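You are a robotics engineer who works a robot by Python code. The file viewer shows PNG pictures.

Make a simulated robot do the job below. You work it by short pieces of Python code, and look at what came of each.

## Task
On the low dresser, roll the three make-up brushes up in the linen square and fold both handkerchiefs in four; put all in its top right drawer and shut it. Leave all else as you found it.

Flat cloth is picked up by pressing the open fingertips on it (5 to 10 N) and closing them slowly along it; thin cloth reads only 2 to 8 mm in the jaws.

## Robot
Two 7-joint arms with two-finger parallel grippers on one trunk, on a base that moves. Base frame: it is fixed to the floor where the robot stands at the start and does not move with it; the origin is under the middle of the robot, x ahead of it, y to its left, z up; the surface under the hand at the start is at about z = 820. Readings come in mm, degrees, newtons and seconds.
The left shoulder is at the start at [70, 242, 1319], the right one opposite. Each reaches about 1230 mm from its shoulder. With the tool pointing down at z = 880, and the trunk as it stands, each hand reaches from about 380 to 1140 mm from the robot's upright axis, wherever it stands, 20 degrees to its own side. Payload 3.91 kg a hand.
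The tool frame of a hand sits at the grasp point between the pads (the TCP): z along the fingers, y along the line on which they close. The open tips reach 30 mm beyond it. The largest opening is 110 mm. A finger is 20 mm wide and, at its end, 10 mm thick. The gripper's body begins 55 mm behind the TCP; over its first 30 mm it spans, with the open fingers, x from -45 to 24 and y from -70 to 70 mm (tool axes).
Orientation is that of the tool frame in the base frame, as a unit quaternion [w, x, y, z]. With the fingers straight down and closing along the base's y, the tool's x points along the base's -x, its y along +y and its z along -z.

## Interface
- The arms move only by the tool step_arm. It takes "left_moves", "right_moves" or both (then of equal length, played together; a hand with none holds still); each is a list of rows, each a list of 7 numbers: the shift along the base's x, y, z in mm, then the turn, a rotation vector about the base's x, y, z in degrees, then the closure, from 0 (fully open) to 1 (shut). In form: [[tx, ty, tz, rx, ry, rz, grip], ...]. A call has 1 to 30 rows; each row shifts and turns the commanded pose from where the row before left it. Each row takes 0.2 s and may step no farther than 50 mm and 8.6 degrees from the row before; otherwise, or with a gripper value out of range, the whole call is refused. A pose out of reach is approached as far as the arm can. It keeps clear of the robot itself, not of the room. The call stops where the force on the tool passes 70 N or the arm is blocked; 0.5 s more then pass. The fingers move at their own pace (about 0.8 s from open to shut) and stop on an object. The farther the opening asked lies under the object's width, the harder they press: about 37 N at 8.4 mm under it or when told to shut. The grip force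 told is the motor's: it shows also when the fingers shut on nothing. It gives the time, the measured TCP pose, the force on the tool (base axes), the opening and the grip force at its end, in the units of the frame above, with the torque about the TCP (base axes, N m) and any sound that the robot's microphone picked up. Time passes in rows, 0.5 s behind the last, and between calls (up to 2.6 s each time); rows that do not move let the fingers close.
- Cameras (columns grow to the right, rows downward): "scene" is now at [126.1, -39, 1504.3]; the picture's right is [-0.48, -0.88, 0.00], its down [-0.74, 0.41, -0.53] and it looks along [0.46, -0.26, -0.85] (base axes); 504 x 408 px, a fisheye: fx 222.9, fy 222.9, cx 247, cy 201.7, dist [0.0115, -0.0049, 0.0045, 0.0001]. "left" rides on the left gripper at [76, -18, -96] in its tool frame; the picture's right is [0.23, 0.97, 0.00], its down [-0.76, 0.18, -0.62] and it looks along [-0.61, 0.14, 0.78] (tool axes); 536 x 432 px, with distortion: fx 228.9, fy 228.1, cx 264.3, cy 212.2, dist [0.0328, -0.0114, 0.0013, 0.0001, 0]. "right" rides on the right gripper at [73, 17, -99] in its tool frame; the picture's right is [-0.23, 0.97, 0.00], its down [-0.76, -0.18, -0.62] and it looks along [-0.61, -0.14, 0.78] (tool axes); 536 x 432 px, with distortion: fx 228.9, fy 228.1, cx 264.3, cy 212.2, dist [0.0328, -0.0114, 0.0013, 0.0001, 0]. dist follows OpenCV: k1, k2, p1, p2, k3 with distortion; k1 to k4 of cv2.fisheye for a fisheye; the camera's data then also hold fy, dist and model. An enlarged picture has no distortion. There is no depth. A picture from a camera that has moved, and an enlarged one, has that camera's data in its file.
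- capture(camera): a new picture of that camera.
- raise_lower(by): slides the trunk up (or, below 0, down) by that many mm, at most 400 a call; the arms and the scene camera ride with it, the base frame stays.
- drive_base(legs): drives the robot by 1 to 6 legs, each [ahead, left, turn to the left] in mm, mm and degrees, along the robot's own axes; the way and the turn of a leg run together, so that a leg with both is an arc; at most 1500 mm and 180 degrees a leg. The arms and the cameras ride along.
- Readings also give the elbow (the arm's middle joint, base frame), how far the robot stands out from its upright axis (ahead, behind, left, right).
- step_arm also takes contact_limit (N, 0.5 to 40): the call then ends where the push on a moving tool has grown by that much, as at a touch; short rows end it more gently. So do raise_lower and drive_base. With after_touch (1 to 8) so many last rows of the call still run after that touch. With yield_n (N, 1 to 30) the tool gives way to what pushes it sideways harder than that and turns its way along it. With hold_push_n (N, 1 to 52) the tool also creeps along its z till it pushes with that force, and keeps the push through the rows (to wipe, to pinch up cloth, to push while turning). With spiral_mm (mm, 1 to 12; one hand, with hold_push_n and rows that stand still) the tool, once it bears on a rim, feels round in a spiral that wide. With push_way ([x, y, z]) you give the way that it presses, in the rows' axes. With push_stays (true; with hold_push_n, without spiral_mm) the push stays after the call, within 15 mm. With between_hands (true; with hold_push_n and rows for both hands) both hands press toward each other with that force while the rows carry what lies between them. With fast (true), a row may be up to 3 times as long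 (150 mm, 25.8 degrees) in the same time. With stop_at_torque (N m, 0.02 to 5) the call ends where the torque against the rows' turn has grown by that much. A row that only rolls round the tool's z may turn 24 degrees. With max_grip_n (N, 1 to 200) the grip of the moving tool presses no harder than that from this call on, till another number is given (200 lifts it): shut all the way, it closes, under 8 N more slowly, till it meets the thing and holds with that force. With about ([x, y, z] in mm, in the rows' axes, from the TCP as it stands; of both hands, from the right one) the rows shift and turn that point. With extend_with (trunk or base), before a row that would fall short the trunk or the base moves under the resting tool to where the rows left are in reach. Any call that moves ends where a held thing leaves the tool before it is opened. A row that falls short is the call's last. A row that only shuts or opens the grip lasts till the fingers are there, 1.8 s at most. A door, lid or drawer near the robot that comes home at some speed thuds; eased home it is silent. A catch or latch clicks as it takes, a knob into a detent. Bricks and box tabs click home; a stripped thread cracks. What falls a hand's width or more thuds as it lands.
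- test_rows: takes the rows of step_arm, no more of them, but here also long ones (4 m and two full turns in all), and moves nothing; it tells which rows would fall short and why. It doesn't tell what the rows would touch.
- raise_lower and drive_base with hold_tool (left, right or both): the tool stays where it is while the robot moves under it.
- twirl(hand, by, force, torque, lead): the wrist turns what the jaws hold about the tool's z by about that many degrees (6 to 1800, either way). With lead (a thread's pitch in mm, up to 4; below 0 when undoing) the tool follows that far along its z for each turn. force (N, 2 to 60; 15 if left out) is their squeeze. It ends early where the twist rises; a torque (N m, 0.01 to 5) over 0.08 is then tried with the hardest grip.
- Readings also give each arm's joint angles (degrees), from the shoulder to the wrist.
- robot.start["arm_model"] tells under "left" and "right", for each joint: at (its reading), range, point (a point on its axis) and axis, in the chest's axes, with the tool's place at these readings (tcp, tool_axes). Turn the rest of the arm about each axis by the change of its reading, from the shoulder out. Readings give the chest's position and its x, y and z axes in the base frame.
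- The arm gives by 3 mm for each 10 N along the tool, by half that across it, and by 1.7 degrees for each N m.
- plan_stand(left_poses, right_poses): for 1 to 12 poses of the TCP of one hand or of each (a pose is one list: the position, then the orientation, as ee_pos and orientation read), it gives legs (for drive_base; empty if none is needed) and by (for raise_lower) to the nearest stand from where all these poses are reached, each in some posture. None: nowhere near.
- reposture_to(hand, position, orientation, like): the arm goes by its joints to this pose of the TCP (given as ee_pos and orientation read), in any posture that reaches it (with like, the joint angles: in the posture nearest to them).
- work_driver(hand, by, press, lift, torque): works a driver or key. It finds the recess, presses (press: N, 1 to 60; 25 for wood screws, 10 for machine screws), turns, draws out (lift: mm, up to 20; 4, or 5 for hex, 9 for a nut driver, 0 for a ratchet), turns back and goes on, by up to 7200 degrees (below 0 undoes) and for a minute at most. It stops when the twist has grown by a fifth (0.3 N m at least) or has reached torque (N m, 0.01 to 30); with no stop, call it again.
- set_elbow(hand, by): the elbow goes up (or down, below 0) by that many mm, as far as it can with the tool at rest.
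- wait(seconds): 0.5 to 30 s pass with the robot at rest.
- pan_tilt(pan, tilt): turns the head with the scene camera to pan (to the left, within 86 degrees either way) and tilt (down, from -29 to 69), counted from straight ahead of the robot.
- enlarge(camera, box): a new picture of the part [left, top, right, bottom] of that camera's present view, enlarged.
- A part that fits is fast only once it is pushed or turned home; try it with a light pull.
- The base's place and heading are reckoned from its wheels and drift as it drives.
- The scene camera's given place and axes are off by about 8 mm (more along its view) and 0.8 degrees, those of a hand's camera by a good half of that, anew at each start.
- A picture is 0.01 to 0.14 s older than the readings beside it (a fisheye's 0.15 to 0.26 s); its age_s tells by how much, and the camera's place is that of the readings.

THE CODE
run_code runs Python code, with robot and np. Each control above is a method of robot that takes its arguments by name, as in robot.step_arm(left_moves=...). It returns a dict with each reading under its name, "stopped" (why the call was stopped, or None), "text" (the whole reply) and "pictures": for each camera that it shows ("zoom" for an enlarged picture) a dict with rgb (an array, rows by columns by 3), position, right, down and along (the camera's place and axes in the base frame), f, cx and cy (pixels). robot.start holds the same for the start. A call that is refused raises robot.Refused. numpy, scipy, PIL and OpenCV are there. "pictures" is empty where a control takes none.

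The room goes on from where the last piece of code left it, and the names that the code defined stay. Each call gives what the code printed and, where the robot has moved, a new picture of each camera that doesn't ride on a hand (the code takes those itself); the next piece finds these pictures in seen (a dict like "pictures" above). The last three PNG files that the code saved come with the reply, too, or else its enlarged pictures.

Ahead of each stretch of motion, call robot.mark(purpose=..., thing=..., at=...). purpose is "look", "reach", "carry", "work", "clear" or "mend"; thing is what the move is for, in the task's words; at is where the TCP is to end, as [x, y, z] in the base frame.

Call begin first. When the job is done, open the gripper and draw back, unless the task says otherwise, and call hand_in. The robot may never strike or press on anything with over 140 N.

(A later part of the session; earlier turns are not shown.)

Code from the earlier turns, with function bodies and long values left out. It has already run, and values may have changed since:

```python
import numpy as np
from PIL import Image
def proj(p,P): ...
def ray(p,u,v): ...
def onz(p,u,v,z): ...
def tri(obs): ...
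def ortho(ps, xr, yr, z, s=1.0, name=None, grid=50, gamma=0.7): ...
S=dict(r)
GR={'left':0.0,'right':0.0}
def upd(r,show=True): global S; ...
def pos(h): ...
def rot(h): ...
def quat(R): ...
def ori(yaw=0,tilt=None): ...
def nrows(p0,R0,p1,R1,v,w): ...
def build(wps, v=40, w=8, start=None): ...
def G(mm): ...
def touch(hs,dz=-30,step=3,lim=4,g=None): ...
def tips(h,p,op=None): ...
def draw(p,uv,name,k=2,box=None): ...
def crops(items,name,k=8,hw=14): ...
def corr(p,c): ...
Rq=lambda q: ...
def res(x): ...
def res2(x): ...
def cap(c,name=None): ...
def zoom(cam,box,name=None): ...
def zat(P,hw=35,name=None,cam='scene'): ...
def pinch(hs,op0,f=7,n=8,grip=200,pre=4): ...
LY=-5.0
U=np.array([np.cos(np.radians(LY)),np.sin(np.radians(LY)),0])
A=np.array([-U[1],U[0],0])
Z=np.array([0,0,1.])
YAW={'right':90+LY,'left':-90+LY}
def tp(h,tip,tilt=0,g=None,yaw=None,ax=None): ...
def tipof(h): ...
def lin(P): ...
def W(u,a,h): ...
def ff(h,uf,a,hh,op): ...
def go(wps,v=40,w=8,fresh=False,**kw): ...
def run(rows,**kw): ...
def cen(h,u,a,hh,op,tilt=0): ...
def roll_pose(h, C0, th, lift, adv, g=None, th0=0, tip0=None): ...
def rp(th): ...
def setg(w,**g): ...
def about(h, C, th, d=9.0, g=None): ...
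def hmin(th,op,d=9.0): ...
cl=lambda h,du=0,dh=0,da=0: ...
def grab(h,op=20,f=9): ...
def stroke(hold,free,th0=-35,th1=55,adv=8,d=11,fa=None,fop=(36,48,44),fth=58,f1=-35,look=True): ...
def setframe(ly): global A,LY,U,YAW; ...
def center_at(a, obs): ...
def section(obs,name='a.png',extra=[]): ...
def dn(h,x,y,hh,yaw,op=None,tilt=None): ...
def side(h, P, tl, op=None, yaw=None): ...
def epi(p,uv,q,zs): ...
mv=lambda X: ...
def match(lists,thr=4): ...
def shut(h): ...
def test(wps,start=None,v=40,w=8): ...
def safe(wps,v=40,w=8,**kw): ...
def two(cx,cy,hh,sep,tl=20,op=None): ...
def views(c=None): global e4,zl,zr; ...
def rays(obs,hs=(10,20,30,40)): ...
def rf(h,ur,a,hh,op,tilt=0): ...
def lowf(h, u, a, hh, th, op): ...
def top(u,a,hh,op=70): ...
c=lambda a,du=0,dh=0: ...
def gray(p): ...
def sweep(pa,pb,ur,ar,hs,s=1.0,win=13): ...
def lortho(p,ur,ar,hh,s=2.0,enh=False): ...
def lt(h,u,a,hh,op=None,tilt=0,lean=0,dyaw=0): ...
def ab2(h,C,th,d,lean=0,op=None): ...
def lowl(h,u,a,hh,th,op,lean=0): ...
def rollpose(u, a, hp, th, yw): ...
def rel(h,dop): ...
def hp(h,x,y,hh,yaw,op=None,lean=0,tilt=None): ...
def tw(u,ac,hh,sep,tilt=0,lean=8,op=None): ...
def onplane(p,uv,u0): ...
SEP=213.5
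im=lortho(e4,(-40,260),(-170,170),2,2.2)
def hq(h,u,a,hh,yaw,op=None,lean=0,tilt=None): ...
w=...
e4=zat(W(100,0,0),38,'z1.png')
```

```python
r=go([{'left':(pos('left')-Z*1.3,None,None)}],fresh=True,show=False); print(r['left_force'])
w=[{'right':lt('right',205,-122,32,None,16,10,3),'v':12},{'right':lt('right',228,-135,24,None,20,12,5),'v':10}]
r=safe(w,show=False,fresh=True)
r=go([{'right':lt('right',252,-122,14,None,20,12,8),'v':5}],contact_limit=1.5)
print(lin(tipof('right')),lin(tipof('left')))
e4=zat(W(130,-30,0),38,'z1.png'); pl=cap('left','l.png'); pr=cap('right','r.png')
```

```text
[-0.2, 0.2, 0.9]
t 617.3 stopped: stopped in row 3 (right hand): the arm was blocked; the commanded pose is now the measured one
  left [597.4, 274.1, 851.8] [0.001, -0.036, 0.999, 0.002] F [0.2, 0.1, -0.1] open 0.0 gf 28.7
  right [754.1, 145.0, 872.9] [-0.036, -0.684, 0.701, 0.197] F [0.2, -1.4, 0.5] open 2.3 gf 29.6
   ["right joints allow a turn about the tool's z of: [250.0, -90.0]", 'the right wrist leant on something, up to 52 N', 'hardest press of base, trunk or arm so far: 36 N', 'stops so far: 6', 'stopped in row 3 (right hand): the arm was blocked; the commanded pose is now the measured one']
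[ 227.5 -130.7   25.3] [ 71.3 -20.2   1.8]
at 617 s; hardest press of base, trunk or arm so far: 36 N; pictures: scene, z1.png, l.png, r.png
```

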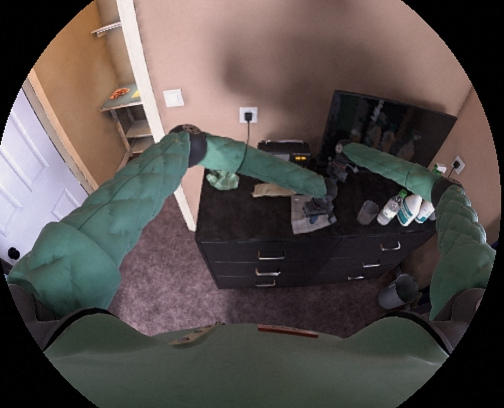

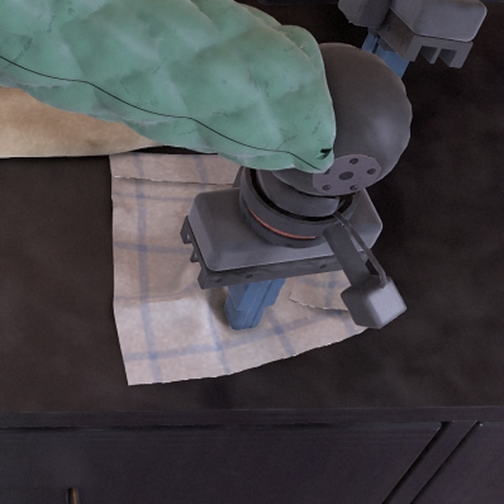

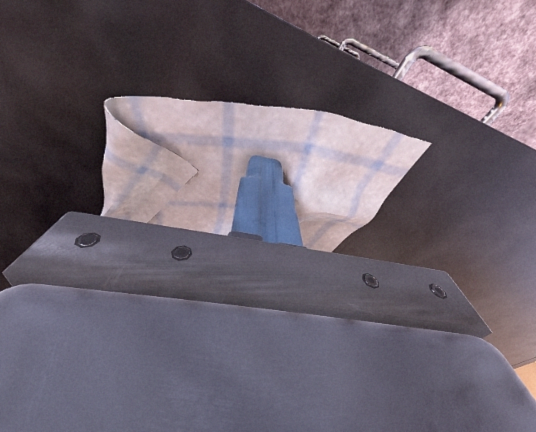

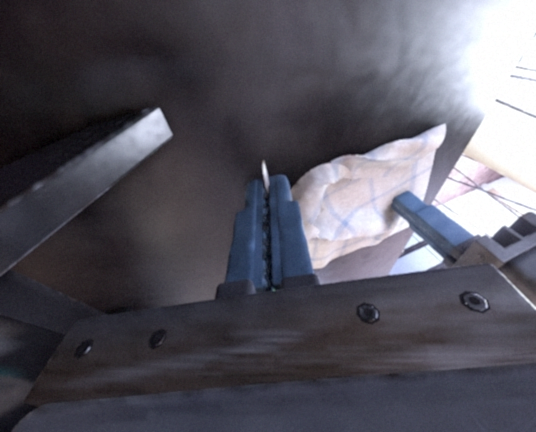

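```python
robot.mark(purpose='mend',thing='white handkerchief',at=list(W(222,-128,50)))
r=safe([{'right':lt('right',222,-128,20,None,0,8,5)}],w=5,fresh=True)
am=robot.start['arm_model']; print(am['right'].keys() if isinstance(am['right'],dict) else am['right'])
print(am['right'])
et=zat([900,-100,1000],85,'z1.png')
```

```text
t 619.1 stopped: None
  left [597.7, 273.4, 851.5] [0.001, -0.035, 0.999, 0.002] F [0.0, 0.1, -0.2] open 0.0 gf 28.5
  right [738.8, 149.2, 869.0] [-0.048, 0.707, -0.704, -0.053] F [-0.1, -1.1, 0.6] open 2.3 gf 30.0
   ["right joints allow a turn about the tool's z of: [240.0, -100.0]", 'the right wrist leant on something, up to 23 N', 'hardest press of base, trunk or arm so far: 36 N', 'stops so far: 6']
dict_keys(['at', 'range', 'point', 'axis', 'slides', 'tcp', 'tool_axes'])
{'at': [-7.77, 43.84, -15.25, 135.09, 40.57, -106.43, 40.61], 'range': [[-66.0, 170.0], [-23.0, 147.0], [-147.0, 147.0], [2.0, 144.0], [-164.0, 164.0], [-115.0, 115.0], [-172.0, 172.0]], 'point': [[60.6, -153.4, 1.5], [60.6, -240.0, 1.6], [45.6, -352.6, -114.2], [45.2, -608.3, -395.9], [183.1, -521.7, -376.2], [429.0, -309.5, -277.5], [429.8, -309.7, -332.5]], 'axis': [[0.0, -1.0, 0.0019], [-0.9917, 0.0003, 0.1282], [-0.0925, -0.6939, -0.7141], [0.3465, -0.6947, 0.6303], [0.7245, 0.625, 0.2907], [0.6507, -0.7592, 0.0105], [0.0131, -0.0027, -0.9999]], 'slides': [False, False, False, False, False, False, False], 'tcp': [431.5, -310.0, -467.5], 'tool_axes': [[-0.9999, 0.0001, -0.0131], [0.0001, 1.0, -0.0027], [0.0131, -0.0027, -0.9999]]}
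at 619 s; hardest press of base, trunk or arm so far: 36 N; pictures: scene, z1.png
```

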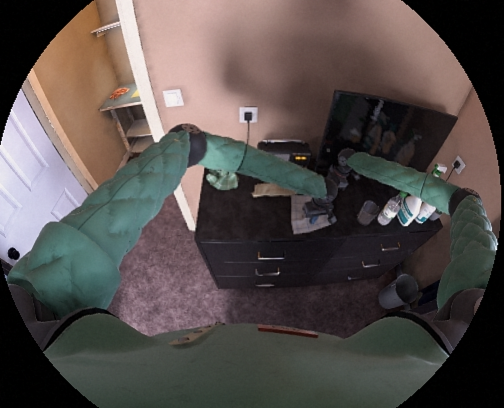

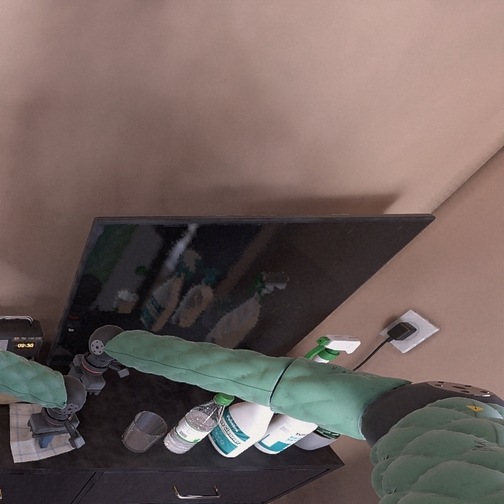

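```python
e4=zat(W(130,-20,0),36,'z1.png'); pl=cap('left'); pr=cap('right')
Image.fromarray(np.hstack([lortho(p,(-30,280),(-170,150),2,1.7) for p in(e4,pr)])).save('a.png'); zr=zoom('right',[250,90,470,300],'r.png')
```

```text
at 619 s; hardest press of base, trunk or arm so far: 36 N; pictures: z1.png, a.png, r.png
```

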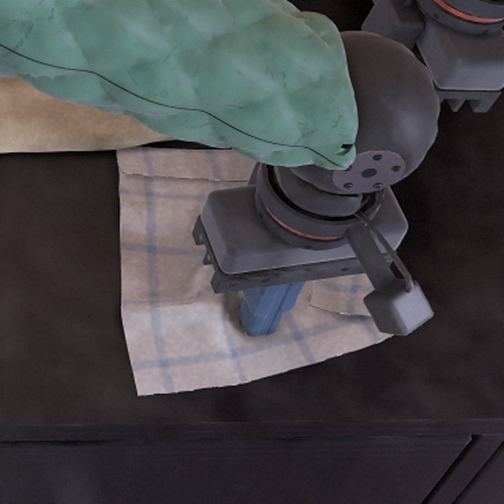

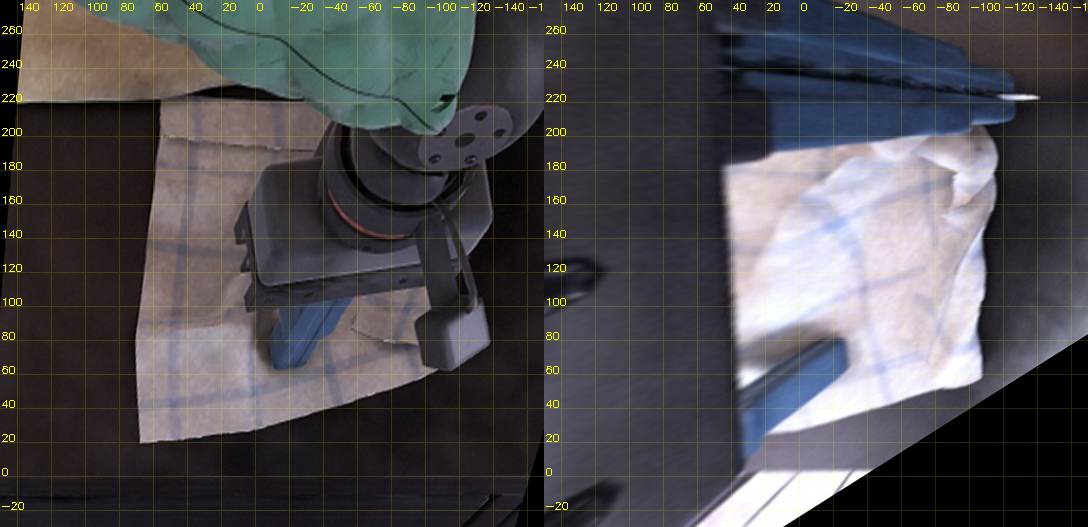

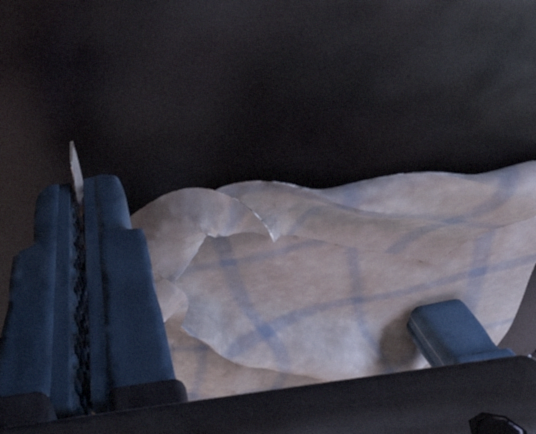

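```python
robot.mark(purpose='work',thing='white handkerchief',at=list(W(30,12,31)))
d=(W(30,12,0)-W(*lin(tipof('left'))[:2],0))/7
r=run({'left':[[0,0,0,0,0,0,1.0]]*3+[[d[0],d[1],0,0,0,-1.2,1.0]]*7},hold_push_n=5,push_stays=True)
print(lin(tipof('right')),lin(tipof('left')))
e4=zat(W(110,-20,0),36,'z1.png'); pr=cap('right','r.png'); pl=cap('left','l.png')
```

```text
t 621.6 stopped: None
  left [560.2, 309.2, 851.2] [0.001, 0.037, 0.999, 0.0] F [2.0, -1.8, 4.6] open 0.0 gf 29.1
  right [738.6, 149.7, 868.7] [-0.047, 0.707, -0.703, -0.054] F [-1.3, -0.1, 0.0] open 2.3 gf 29.5
   ["left joints allow a turn about the tool's z of: [260.0, -80.0]", 'hardest press of base, trunk or arm so far: 36 N', 'stops so far: 6']
[ 221.1 -129.1   19. ] [31.4 11.7  1.2]
at 622 s; hardest press of base, trunk or arm so far: 36 N; pictures: scene, z1.png, r.png, l.png
```

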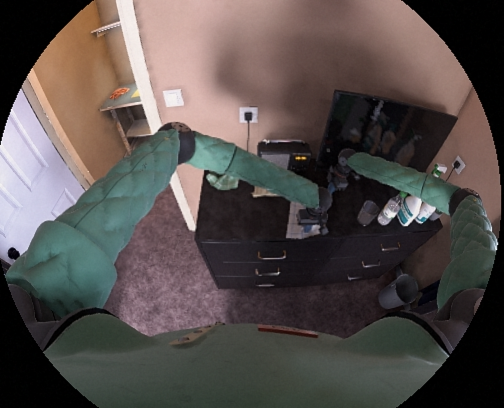

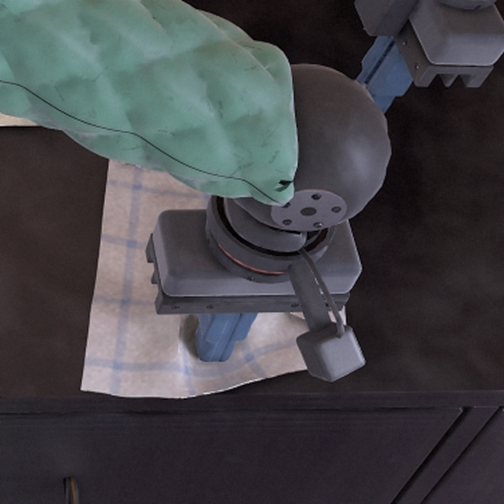

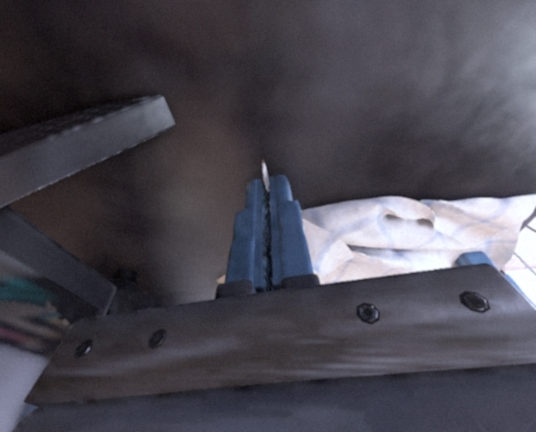

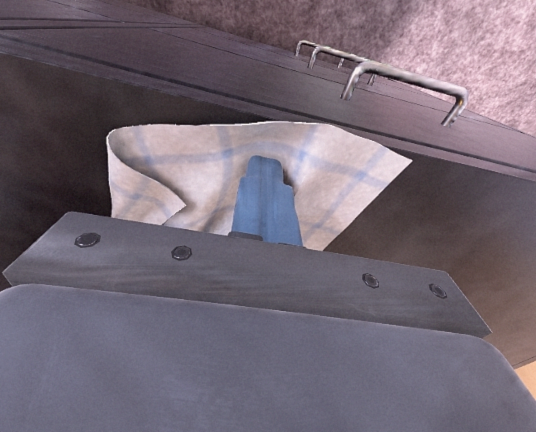

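```python
zr=zoom('right',[280,140,536,320],'r.png'); zr2=zoom('right',[350,170,460,260],'r2.png'); zl=zoom('left',[90,100,250,240],'l.png')
```

```text
at 622 s; hardest press of base, trunk or arm so far: 36 N; pictures: r.png, r2.png, l.png
```

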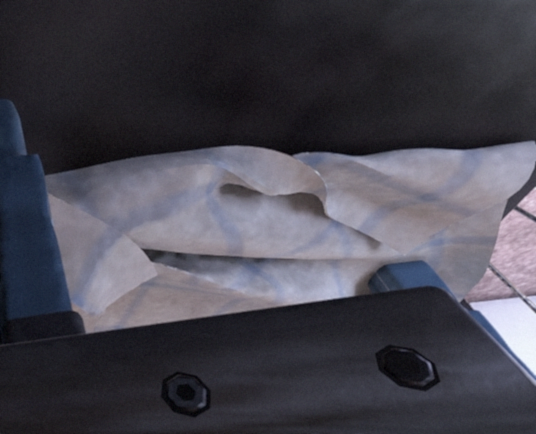

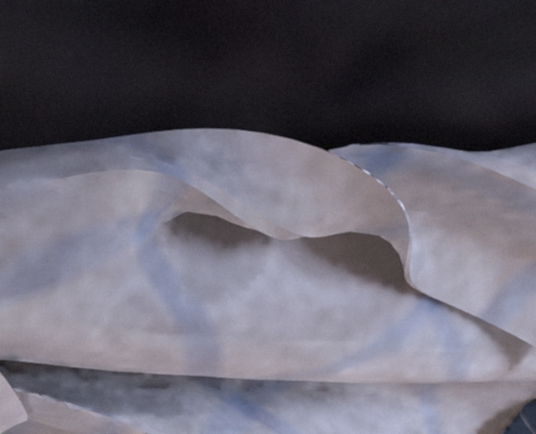

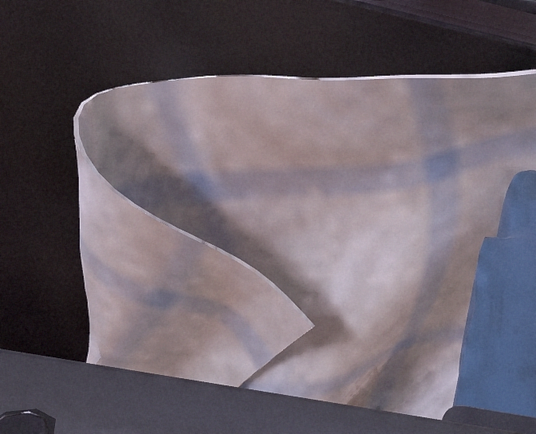

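```python
print([lin(onz(zl,315,327,820+h)).round() for h in(1,8,15,22)])
for uv in[(385,248),(420,250),(325,212),(500,215)]:
    X,e=tri([(zl,315,327),(zr,*uv)]); print(uv,lin(X).round(),np.round(e,1))
o=np.array(zl['position']); d=ray(zl,315,327); draw(zr,proj(zr,np.array([o+d*(820+h-o[2])/d[2] for h in(1,8,15,22,30)])),'r.png',2)
X=onz(zl,315,327,830); z3=zat(X,14,'z1.png'); draw(z3,proj(z3,np.array([o+d*(820+h-o[2])/d[2] for h in(1,8,15,22,30)])),'z1.png',1)
```

```text
[array([ 72., -34.,   1.]), array([ 66., -33.,   8.]), array([ 61., -31.,  15.]), array([ 55., -29.,  22.])]
(385, 248) [ 62. -31.  14.] [0.8 0.8]
(420, 250) [ 55. -32.  20.] [2.4 2.4]
(325, 212) [ 78. -35.  -5.] [0.9 0.9]
(500, 215) [ 42. -40.  23.] [15. 15.]
at 622 s; hardest press of base, trunk or arm so far: 36 N; pictures: r.png, z1.png
```

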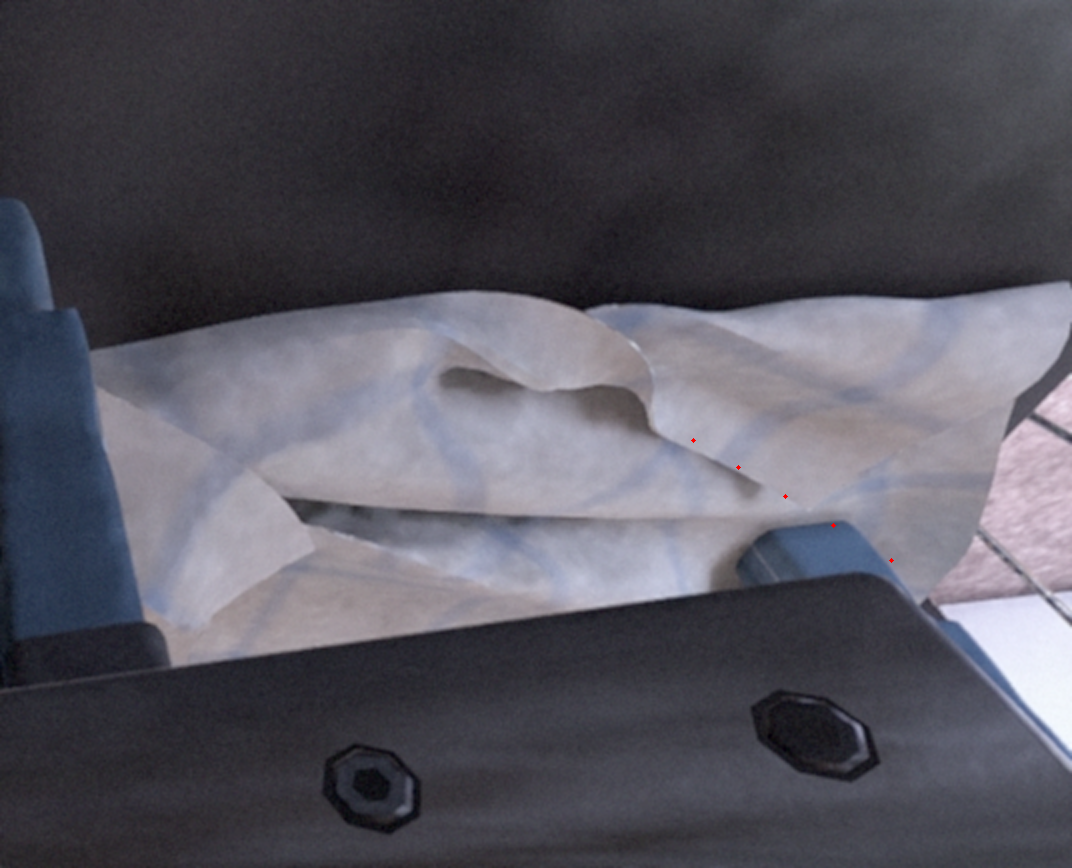

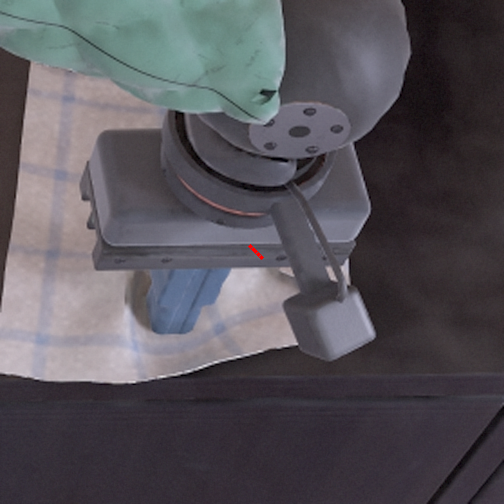

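```python
robot.mark(purpose='work',thing='white handkerchief',at=list(W(104,-12,33)))
pL=pos('left')
w=[{'right':lt('right',221,-130,7,None,0,6,5),'left':(pL+Z*8,None,None),'v':8},
   {'right':lt('right',221,-130,7,24,0,6,5),'left':hq('left',36,28,26,-22,10),'n':3},
   {'right':lt('right',218,-132,52,40,0,4,4),'left':hq('left',46,62,30,-60,30,5),'v':16},
   {'right':lt('right',150,-70,66,70,0,0,0),'left':lt('left',60,84,16,50,0,6),'v':25},
   {'right':lt('right',104,-12,48,82,0,0,0),'left':lt('left',60,84,7,50,0,6),'v':25}]
r=safe(w,fresh=True); e4=zat(W(110,-20,0),36,'z1.png'); pr=cap('right','r.png'); pl=cap('left','l.png')
```

```text
t 626.0 stopped: None
  left [593.3, 383.0, 855.1] [0.035, 0.735, 0.676, -0.039] F [0.1, 0.0, -0.1] open 49.5 gf 0.1
  right [631.3, 279.5, 898.1] [0.003, -0.681, 0.733, -0.003] F [-0.1, -1.1, 0.5] open 81.5 gf 0.1
   ["left joints allow a turn about the tool's z of: [170.0, -220.0]", "right joints allow a turn about the tool's z of: [110.0, -140.0]", 'hardest press of base, trunk or arm so far: 36 N', 'stops so far: 6']
at 626 s; hardest press of base, trunk or arm so far: 36 N; pictures: scene, z1.png, r.png, l.png
```

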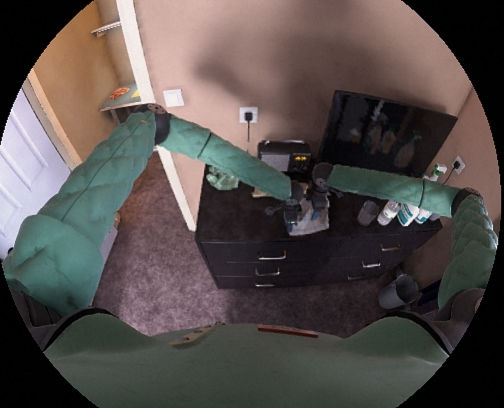

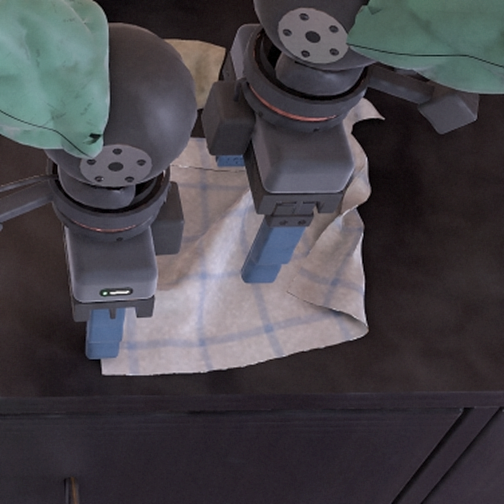

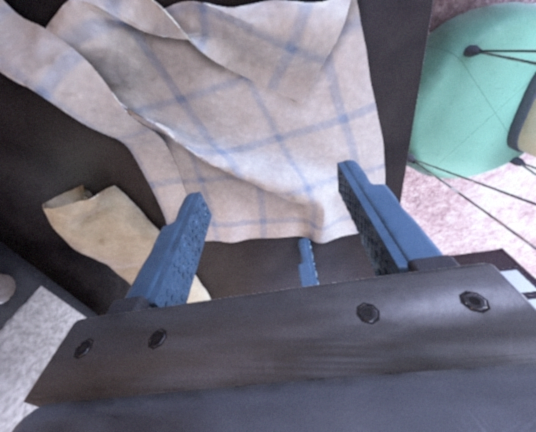

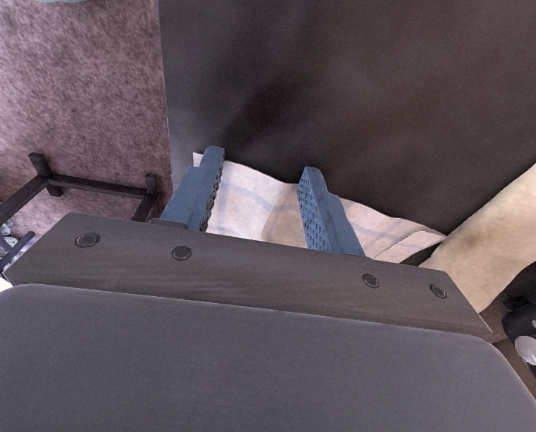

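```python
Image.fromarray(np.hstack([lortho(p,(-30,280),(-170,150),2,1.9) for p in(e4,pr)])).save('a.png')
print([lin(onz(pl,*uv,821)).round() for uv in[(193,152),(226,162),(298,184),(445,235)]])
```

```text
[array([15., 84.,  1.]), array([35., 82.,  1.]), array([86., 76.,  1.]), array([220.,  54.,   1.])]
at 626 s; hardest press of base, trunk or arm so far: 36 N; pictures: a.png
```

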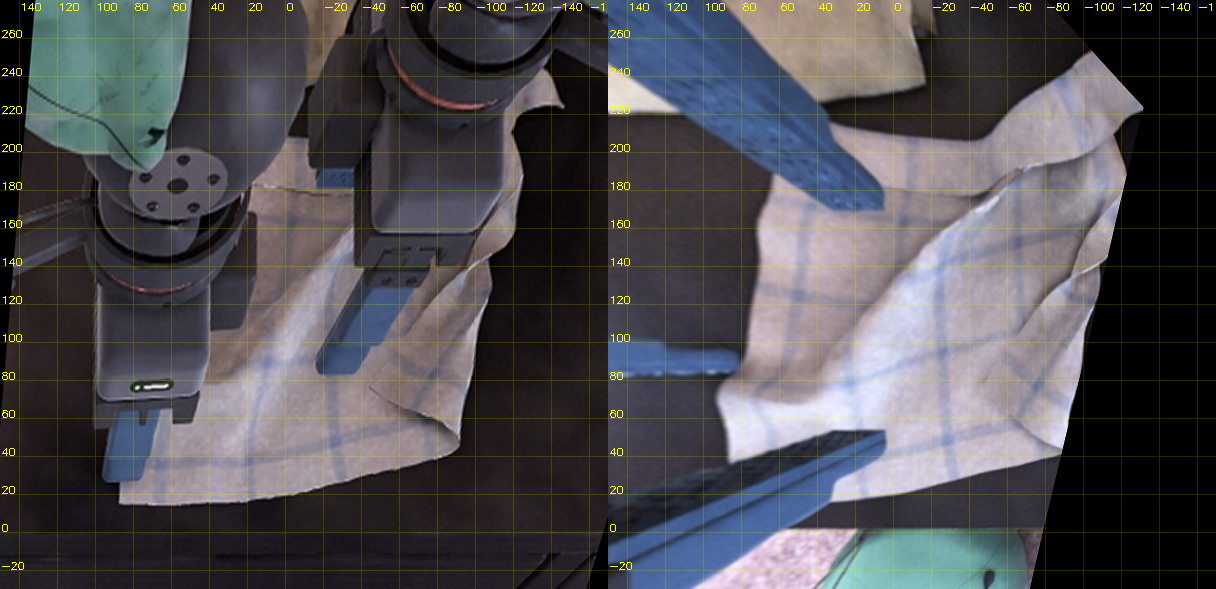

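```python
w=[{'left':lt('left',62,84,22,52,0,8),'right':lt('right',106,-28,36,62),'v':12},{'left':lt('left',62,62,20,52,0,8),'right':lt('right',106,-28,18,62),'v':12},{'left':lt('left',62,62,5,52,0,8),'right':lt('right',106,-28,2.3,62),'v':8}]
r=safe(w,show=False)
r=run({'left':[[0,0,0,0,0,0,GR['left']]]*4},hold_push_n=6,push_stays=True,push_way=[0,0,-1]); print(lin(tipof('left')),lin(tipof('right')))
w=[{'right':lt('right',104,-62,2.4,62,0,-3),'v':10},{'right':lt('right',88,-115,3.4,66,0,-10),'v':10},{'right':lt('right',76,-158,3.8,70,0,-12),'v':10},{'right':lt('right',76,-164,40,70,0,-12),'v':14}]
r=safe(w); e4=zat(W(110,-20,0),36,'z1.png'); pr=cap('right','r.png')
```

```text
t 628.6 stopped: None
  left [593.6, 361.8, 852.3] [0.049, 0.735, 0.675, -0.051] F [1.3, 0.0, 6.4] open 51.5 gf 0.0
  right [633.1, 263.6, 852.1] [0.003, -0.681, 0.733, -0.002] F [-0.2, -1.1, 1.1] open 61.6 gf 0.0
   ["left joints allow a turn about the tool's z of: [150.0, -170.0]", 'hardest press of base, trunk or arm so far: 36 N', 'stops so far: 6']
[60.6 62.5  2.6] [107.8 -28.    2.1]
t 632.8 stopped: None
  left [593.4, 361.7, 852.3] [0.049, 0.735, 0.675, -0.051] F [1.1, 0.1, 6.3] open 51.5 gf 0.1
  right [593.1, 136.9, 888.9] [-0.078, -0.674, 0.73, -0.075] F [-0.3, -0.6, 0.3] open 70.6 gf 0.0
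   ["right joints allow a turn about the tool's z of: [220.0, -140.0]", 'hardest press of base, trunk or arm so far: 36 N', 'stops so far: 6']
at 633 s; hardest press of base, trunk or arm so far: 36 N; pictures: scene, z1.png, r.png
```

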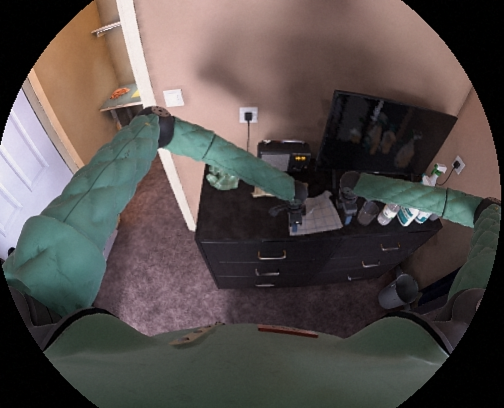

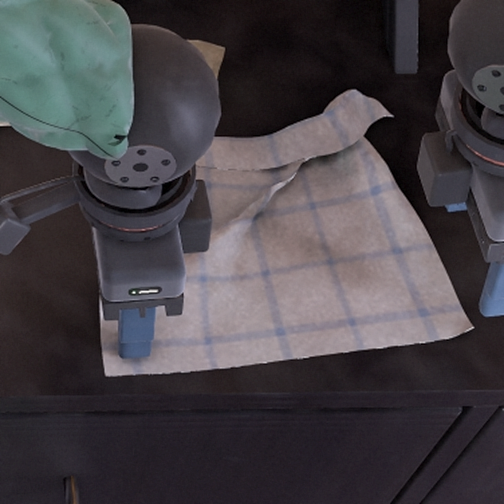

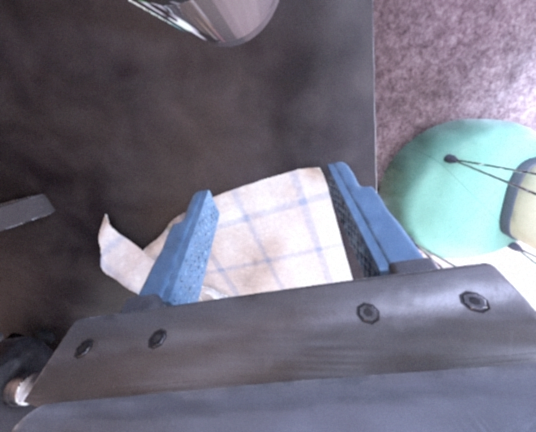

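```python
im=lortho(e4,(-30,280),(-190,130),2,2.0); Image.fromarray(im).save('o1.png')
w=[{'left':lt('left',62,62,16,50,0,8),'right':lt('right',95,-145,42,50,0,-8),'v':12},{'left':lt('left',100,58,34,25,0,4),'right':lt('right',135,-105,38,20,0,-3),'v':22},
   {'left':lt('left',138,48,24,0,0,0),'right':lt('right',152,-88,22,0,0,0),'v':22},{'left':lt('left',138,48,4,0,0,0),'right':lt('right',152,-88,4,0,0,0),'v':9}]
r=safe(w,fresh=True,show=False)
def drag(dl,dr,n,f=5,pre=3,gl=None,gr=None,**kw):
    rows={}
    for h,d,g in(('left',dl,gl),('right',dr,gr)):
        if d is None: continue
        v=(U*d[0]+A*d[1])/n; g0=GR[h]; g1=g0 if g is None else G(g)
        rows[h]=[[0,0,0,0,0,0,g0]]*pre+[[float(v[0]),float(v[1]),0,0,0,0,float(g0+(g1-g0)*(i+1)/n)] for i in range(n)]
    return run(rows,hold_push_n=f,**kw)
r=drag((-47,6),(-75,-4),8); print(lin(tipof('left')),lin(tipof('right')))
e4=zat(W(80,-30,0),36,'z1.png'); pr=cap('right','r.png'); pl=cap('left','l.png')
```

```text
t 638.1 stopped: None
  left [623.3, 347.2, 851.3] [0.0, 0.733, 0.68, 0.001] F [1.1, -0.7, 3.6] open 0.0 gf 28.7
  right [598.1, 201.8, 851.2] [0.005, -0.681, 0.732, -0.001] F [1.6, -0.9, 6.6] open 0.0 gf 28.6
   ["left joints allow a turn about the tool's z of: [170.0, -210.0]", "right joints allow a turn about the tool's z of: [220.0, -140.0]", 'hardest press of base, trunk or arm so far: 36 N', 'stops so far: 6']
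[91.3 54.6  1.3] [ 77.8 -92.2   1.2]
at 639 s; hardest press of base, trunk or arm so far: 36 N; pictures: scene, z1.png, r.png, l.png
```

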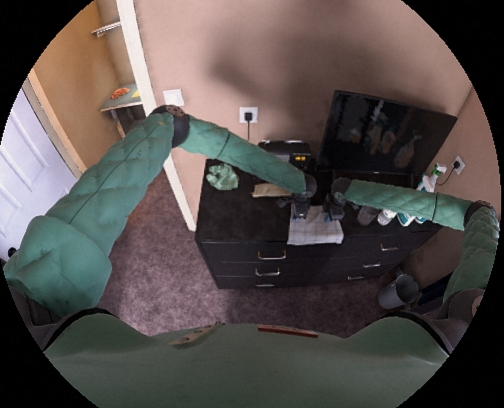

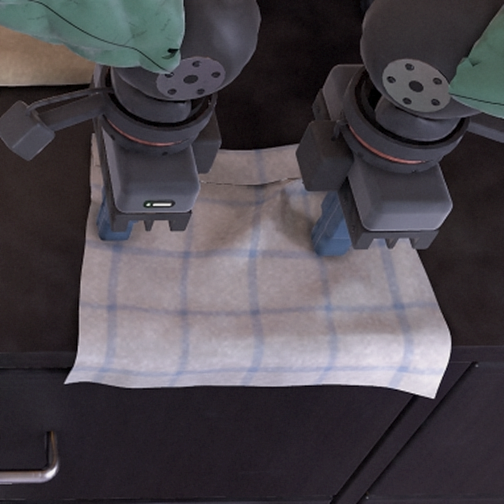

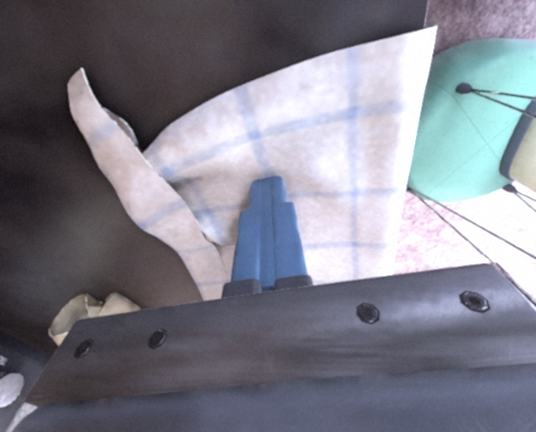

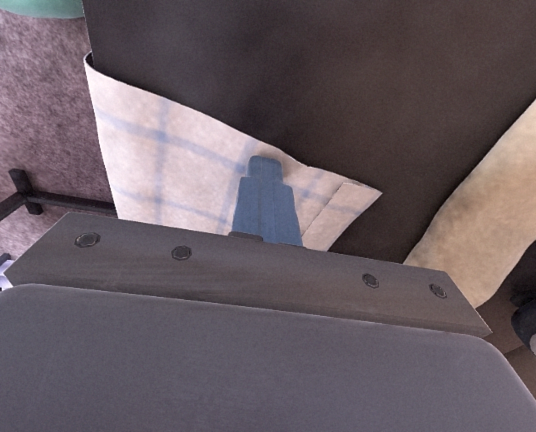

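```python
r=drag((47,0),(55,0),12,f=5,pre=1,gl=94,gr=110); print(lin(tipof('left')),lin(tipof('right')))
e4=zat(W(100,-30,0),36,'z1.png'); pr=cap('right','r.png'); pl=cap('left','l.png')
```

```text
t 642.0 stopped: None
  left [669.0, 343.5, 851.3] [-0.001, 0.734, 0.679, 0.001] F [-1.2, 0.1, 5.3] open 94.0 gf 0.1
  right [652.4, 197.2, 851.2] [0.001, -0.68, 0.733, 0.001] F [-1.7, -1.1, 5.7] open 109.6 gf 0.1
   ["left joints allow a turn about the tool's z of: [160.0, -180.0]", "right joints allow a turn about the tool's z of: [220.0, -130.0]", 'hardest press of base, trunk or arm so far: 36 N', 'stops so far: 6']
[137.1  54.5   1.3] [132.1 -92.6   1.2]
at 642 s; hardest press of base, trunk or arm so far: 36 N; pictures: scene, z1.png, r.png, l.png
```

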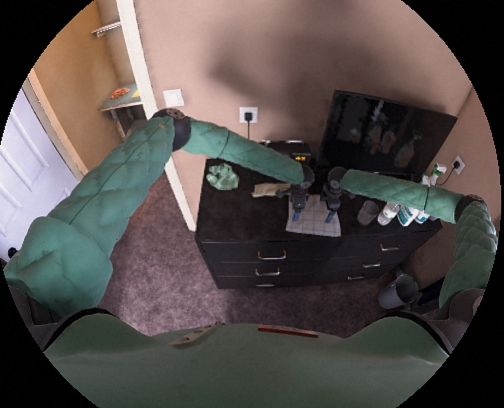

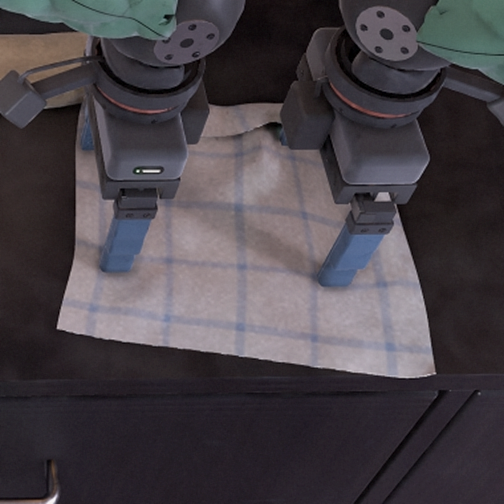

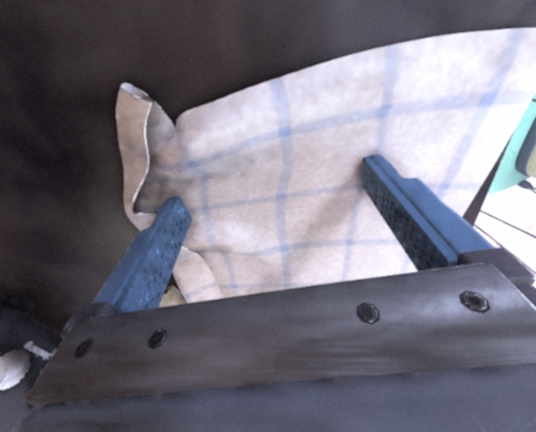

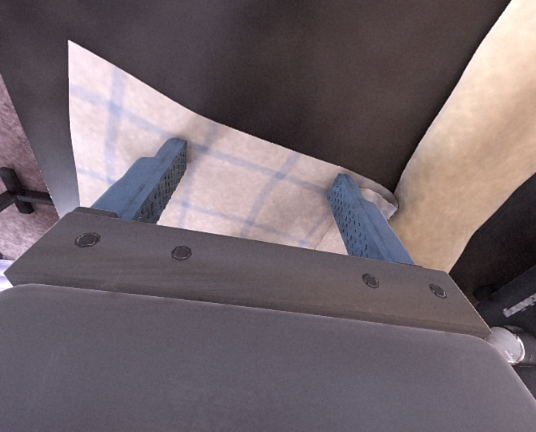

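```python
zr=zoom('right',[80,60,260,300],'r.png'); zl=zoom('left',[290,140,430,270],'l.png')
Image.fromarray(np.hstack([lortho(p,(-30,280),(-190,130),2,1.7) for p in(e4,pr)])).save('a.png')
```

```text
at 642 s; hardest press of base, trunk or arm so far: 36 N; pictures: r.png, l.png, a.png
```

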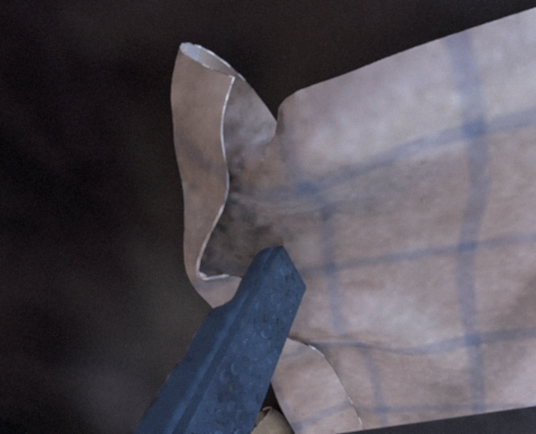

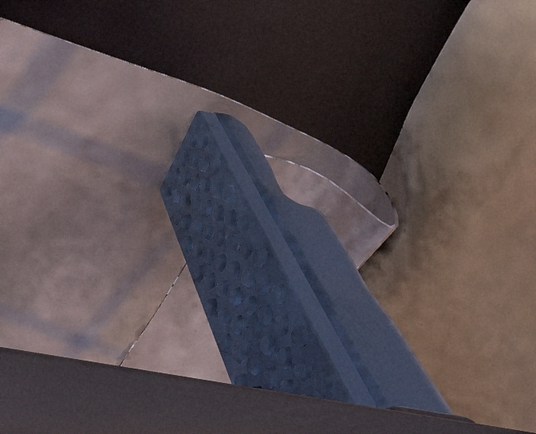

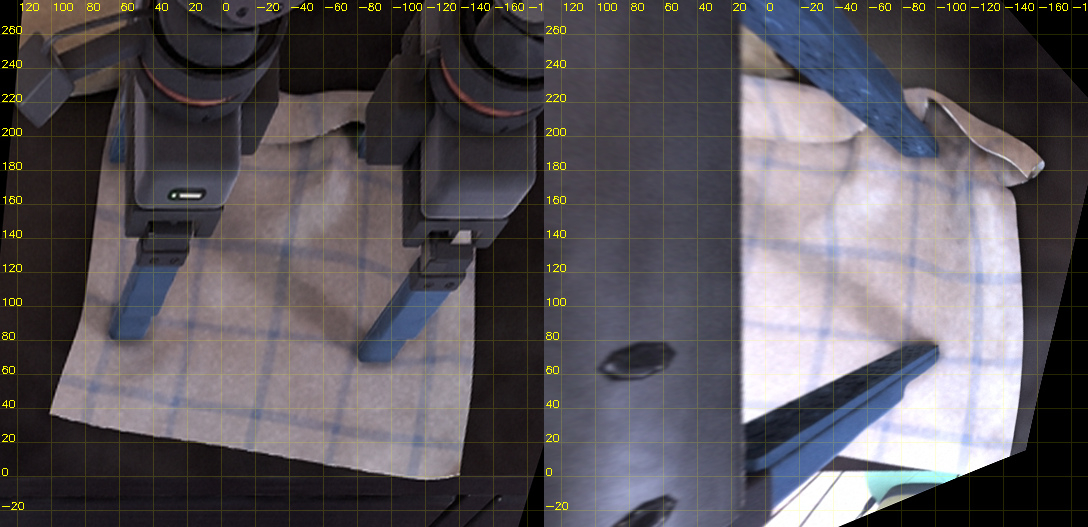

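```python
for h in('left','right'):
    print(h,S[h+'_force'],S[h+'_wrist_torque'],np.degrees((rot(h)*ori(YAW[h]).inv()).as_rotvec()).round(2))
print([lin(onz(zl,*uv,822.5)).round() for uv in[(267,156),(187,265),(122,365),(200,112),(160,190)]], lin(onz(zl,397,222,830)).round())
```

```text
left [-1.2, 0.1, 5.3] [-0.03, -0.07, -0.03] [ 0.2 -0.   0. ]
right [-1.7, -1.1, 5.7] [0.07, -0.04, 0.0] [ 0.2 -0.   0.2]
[array([202.,  57.,   2.]), array([198.,  27.,   2.]), array([196.,  -7.,   2.]), array([185.,  63.,   2.]), array([185.,  44.,   2.])] [230.  52.  10.]
at 642 s; hardest press of base, trunk or arm so far: 36 N; pictures: none, as the robot has not moved
```

```python
w=[{'left':lt('left',137,54.5,7,94),'right':lt('right',128,-92.6,9,108),'v':8},
   {'left':lt('left',168,53,7,34,-1.2),'right':lt('right',130,-112,12,66,-1),'n':4},
   {'left':lt('left',168,53,3,34,-1.2),'right':lt('right',146,-116,3.5,40,-1.2),'n':3}]
r=safe(w,fresh=True,show=False)
r=drag((-21,0),(-17,0),8,f=6,pre=3,gl=76,gr=82); print(lin(tipof('left')),lin(tipof('right')),S['left_wrist_torque'],S['right_wrist_torque'])
e4=zat(W(100,-30,0),36,'z1.png'); zr=zoom('right',[110,80,330,300],'r.png'); zl=zoom('left',[260,120,430,290],'l.png')
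```

```text
t 646.7 stopped: None
  left [678.9, 341.1, 851.9] [0.005, 0.733, 0.68, 0.007] F [1.9, -0.4, 6.7] open 75.3 gf 0.1
  right [648.6, 174.7, 852.1] [0.008, -0.679, 0.734, -0.005] F [1.6, -1.2, 6.6] open 81.5 gf 0.0
   ["left joints allow a turn about the tool's z of: [160.0, -180.0]", "right joints allow a turn about the tool's z of: [220.0, -130.0]", 'hardest press of base, trunk or arm so far: 36 N', 'stops so far: 6']
[147.7  52.9   1.9] [ 130.6 -115.3    2.1] [0.07, 0.3, -0.03] [0.11, 0.28, 0.03]
at 647 s; hardest press of base, trunk or arm so far: 36 N; pictures: scene, z1.png, r.png, l.png
```

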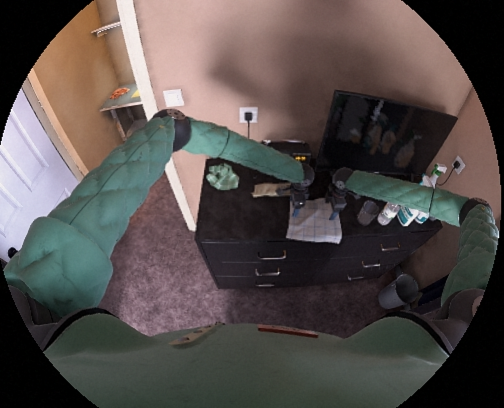

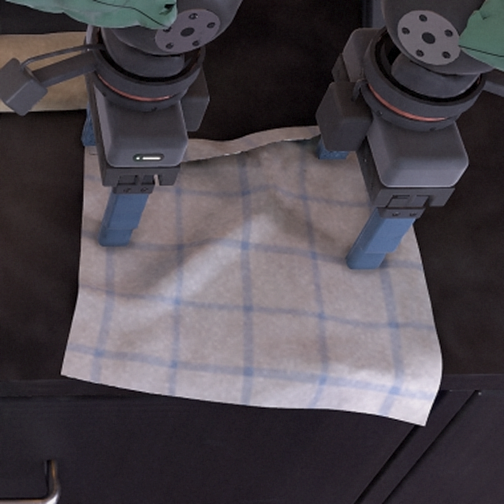

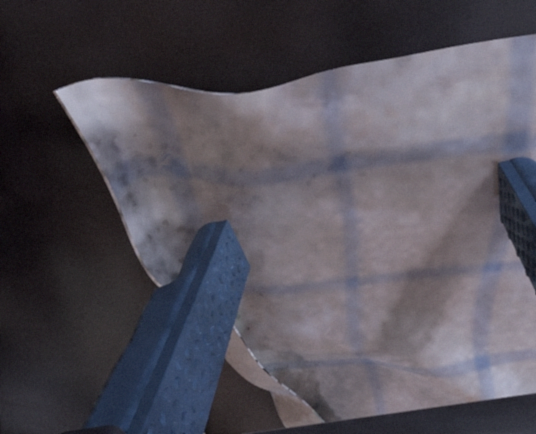

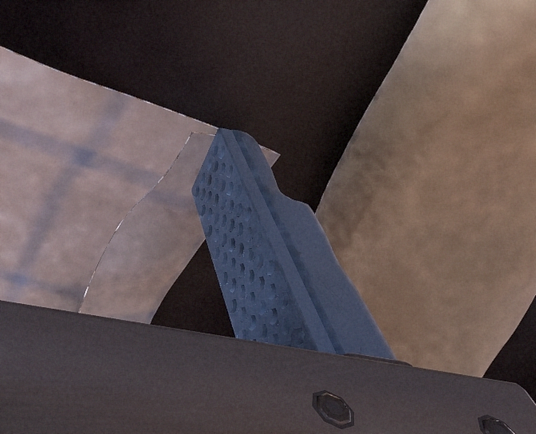

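```python
print([lin(onz(zl,*uv,822.5)).round() for uv in[(192,133),(165,172),(80,310)]], lin(onz(zl,279,155,824)).round())
w=[{'left':lt('left',147,53,7,74,-1),'right':lt('right',130.6,-115.3,2.2,None,-1.2),'v':8},{'left':lt('left',136,53,7,46,-0.5),'n':3},{'left':lt('left',136,53,3,46,-0.5),'n':1}]
r=safe(w,fresh=True,show=False)
r=drag((-2,0),None,10,f=7,pre=3,gl=100); print(lin(tipof('left')),S['left_wrist_torque'])
e4=zat(W(100,-30,0),36,'z1.png'); zr=zoom('right',[110,80,330,300],'r.png'); zl=zoom('left',[270,120,440,290],'l.png')
```

```text
[array([180.,  59.,   2.]), array([178.,  46.,   2.]), array([169.,  -9.,   2.])] [204.  58.   4.]
t 651.5 stopped: None
  left [666.4, 342.3, 851.4] [0.004, 0.735, 0.678, -0.001] F [1.9, 0.6, 8.6] open 99.5 gf 0.0
  right [648.2, 174.8, 852.1] [0.006, -0.679, 0.734, -0.006] F [1.4, -0.8, 6.1] open 81.5 gf 0.1
   ["left joints allow a turn about the tool's z of: [160.0, -180.0]", 'hardest press of base, trunk or arm so far: 36 N', 'stops so far: 6']
[134.8  52.8   1.4] [0.11, 0.41, -0.09]
at 652 s; hardest press of base, trunk or arm so far: 36 N; pictures: scene, z1.png, r.png, l.png
```

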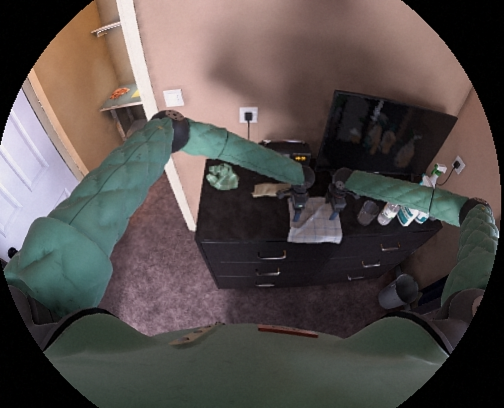

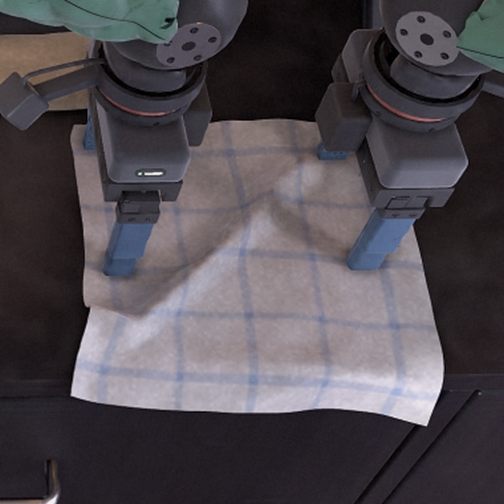

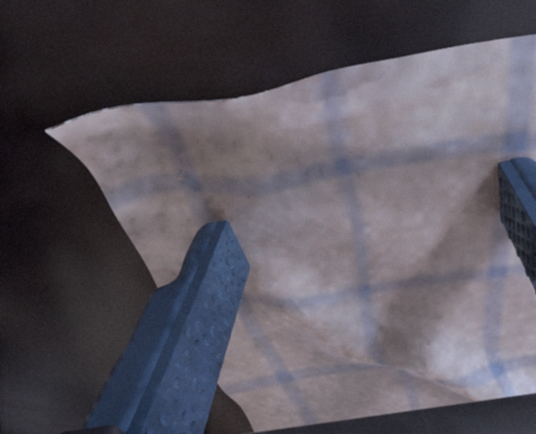

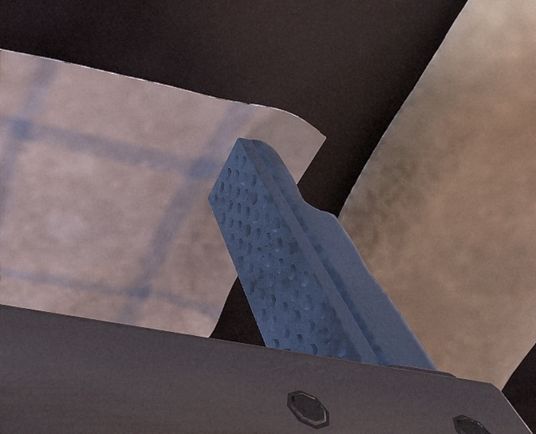

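```python
r=drag(None,(17,0),3,f=6,pre=1,show=False)
robot.mark(purpose='reach',thing='white handkerchief',at=list(W(-36,80,0)))
w=[{'left':lt('left',134,54,34,90,0),'right':lt('right',146,-115,34,76,0),'v':16},
   {'left':lt('left',30,72,58,56,-36),'right':lt('right',30,-130,58,56,-36),'v':28},
   {'left':lt('left',-48,82,34,50,-66),'right':lt('right',-48,-140,34,50,-66),'v':25},
   {'left':lt('left',-52,84,2,50,-80),'right':lt('right',-52,-142,2,50,-80),'v':16}]
r=safe(w,fresh=True); print(r['left_elbow'],r['right_elbow'],r['left_joint angles'],r['right_joint angles'])
e4=zat(W(60,-30,0),36,'z1.png'); zr=zoom('right',[170,70,390,290],'r.png'); zl=zoom('left',[150,70,370,290],'l.png')
```

```text
t 657.2 stopped: None
  left [451.7, 391.4, 825.0] [0.476, 0.56, 0.517, 0.439] F [-0.5, 0.2, -0.7] open 51.5 gf 0.0
  right [435.9, 165.5, 825.7] [0.44, -0.517, 0.561, -0.474] F [-0.6, 0.6, -1.2] open 49.9 gf 0.1
   ["left joints allow a turn about the tool's z of: [210.0, -170.0]", "right joints allow a turn about the tool's z of: [130.0, -220.0]", 'hardest press of base, trunk or arm so far: 36 N', 'stops so far: 6']
[487.0, 801.0, 1074.0] [78.0, -129.0, 1215.0] [51.2, 2.4, -124.8, 97.5, -27.0, -112.3, 29.0] [23.7, 68.3, -92.3, 113.5, -67.4, -68.5, 40.8]
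at 657 s; hardest press of base, trunk or arm so far: 36 N; pictures: scene, z1.png, r.png, l.png
```

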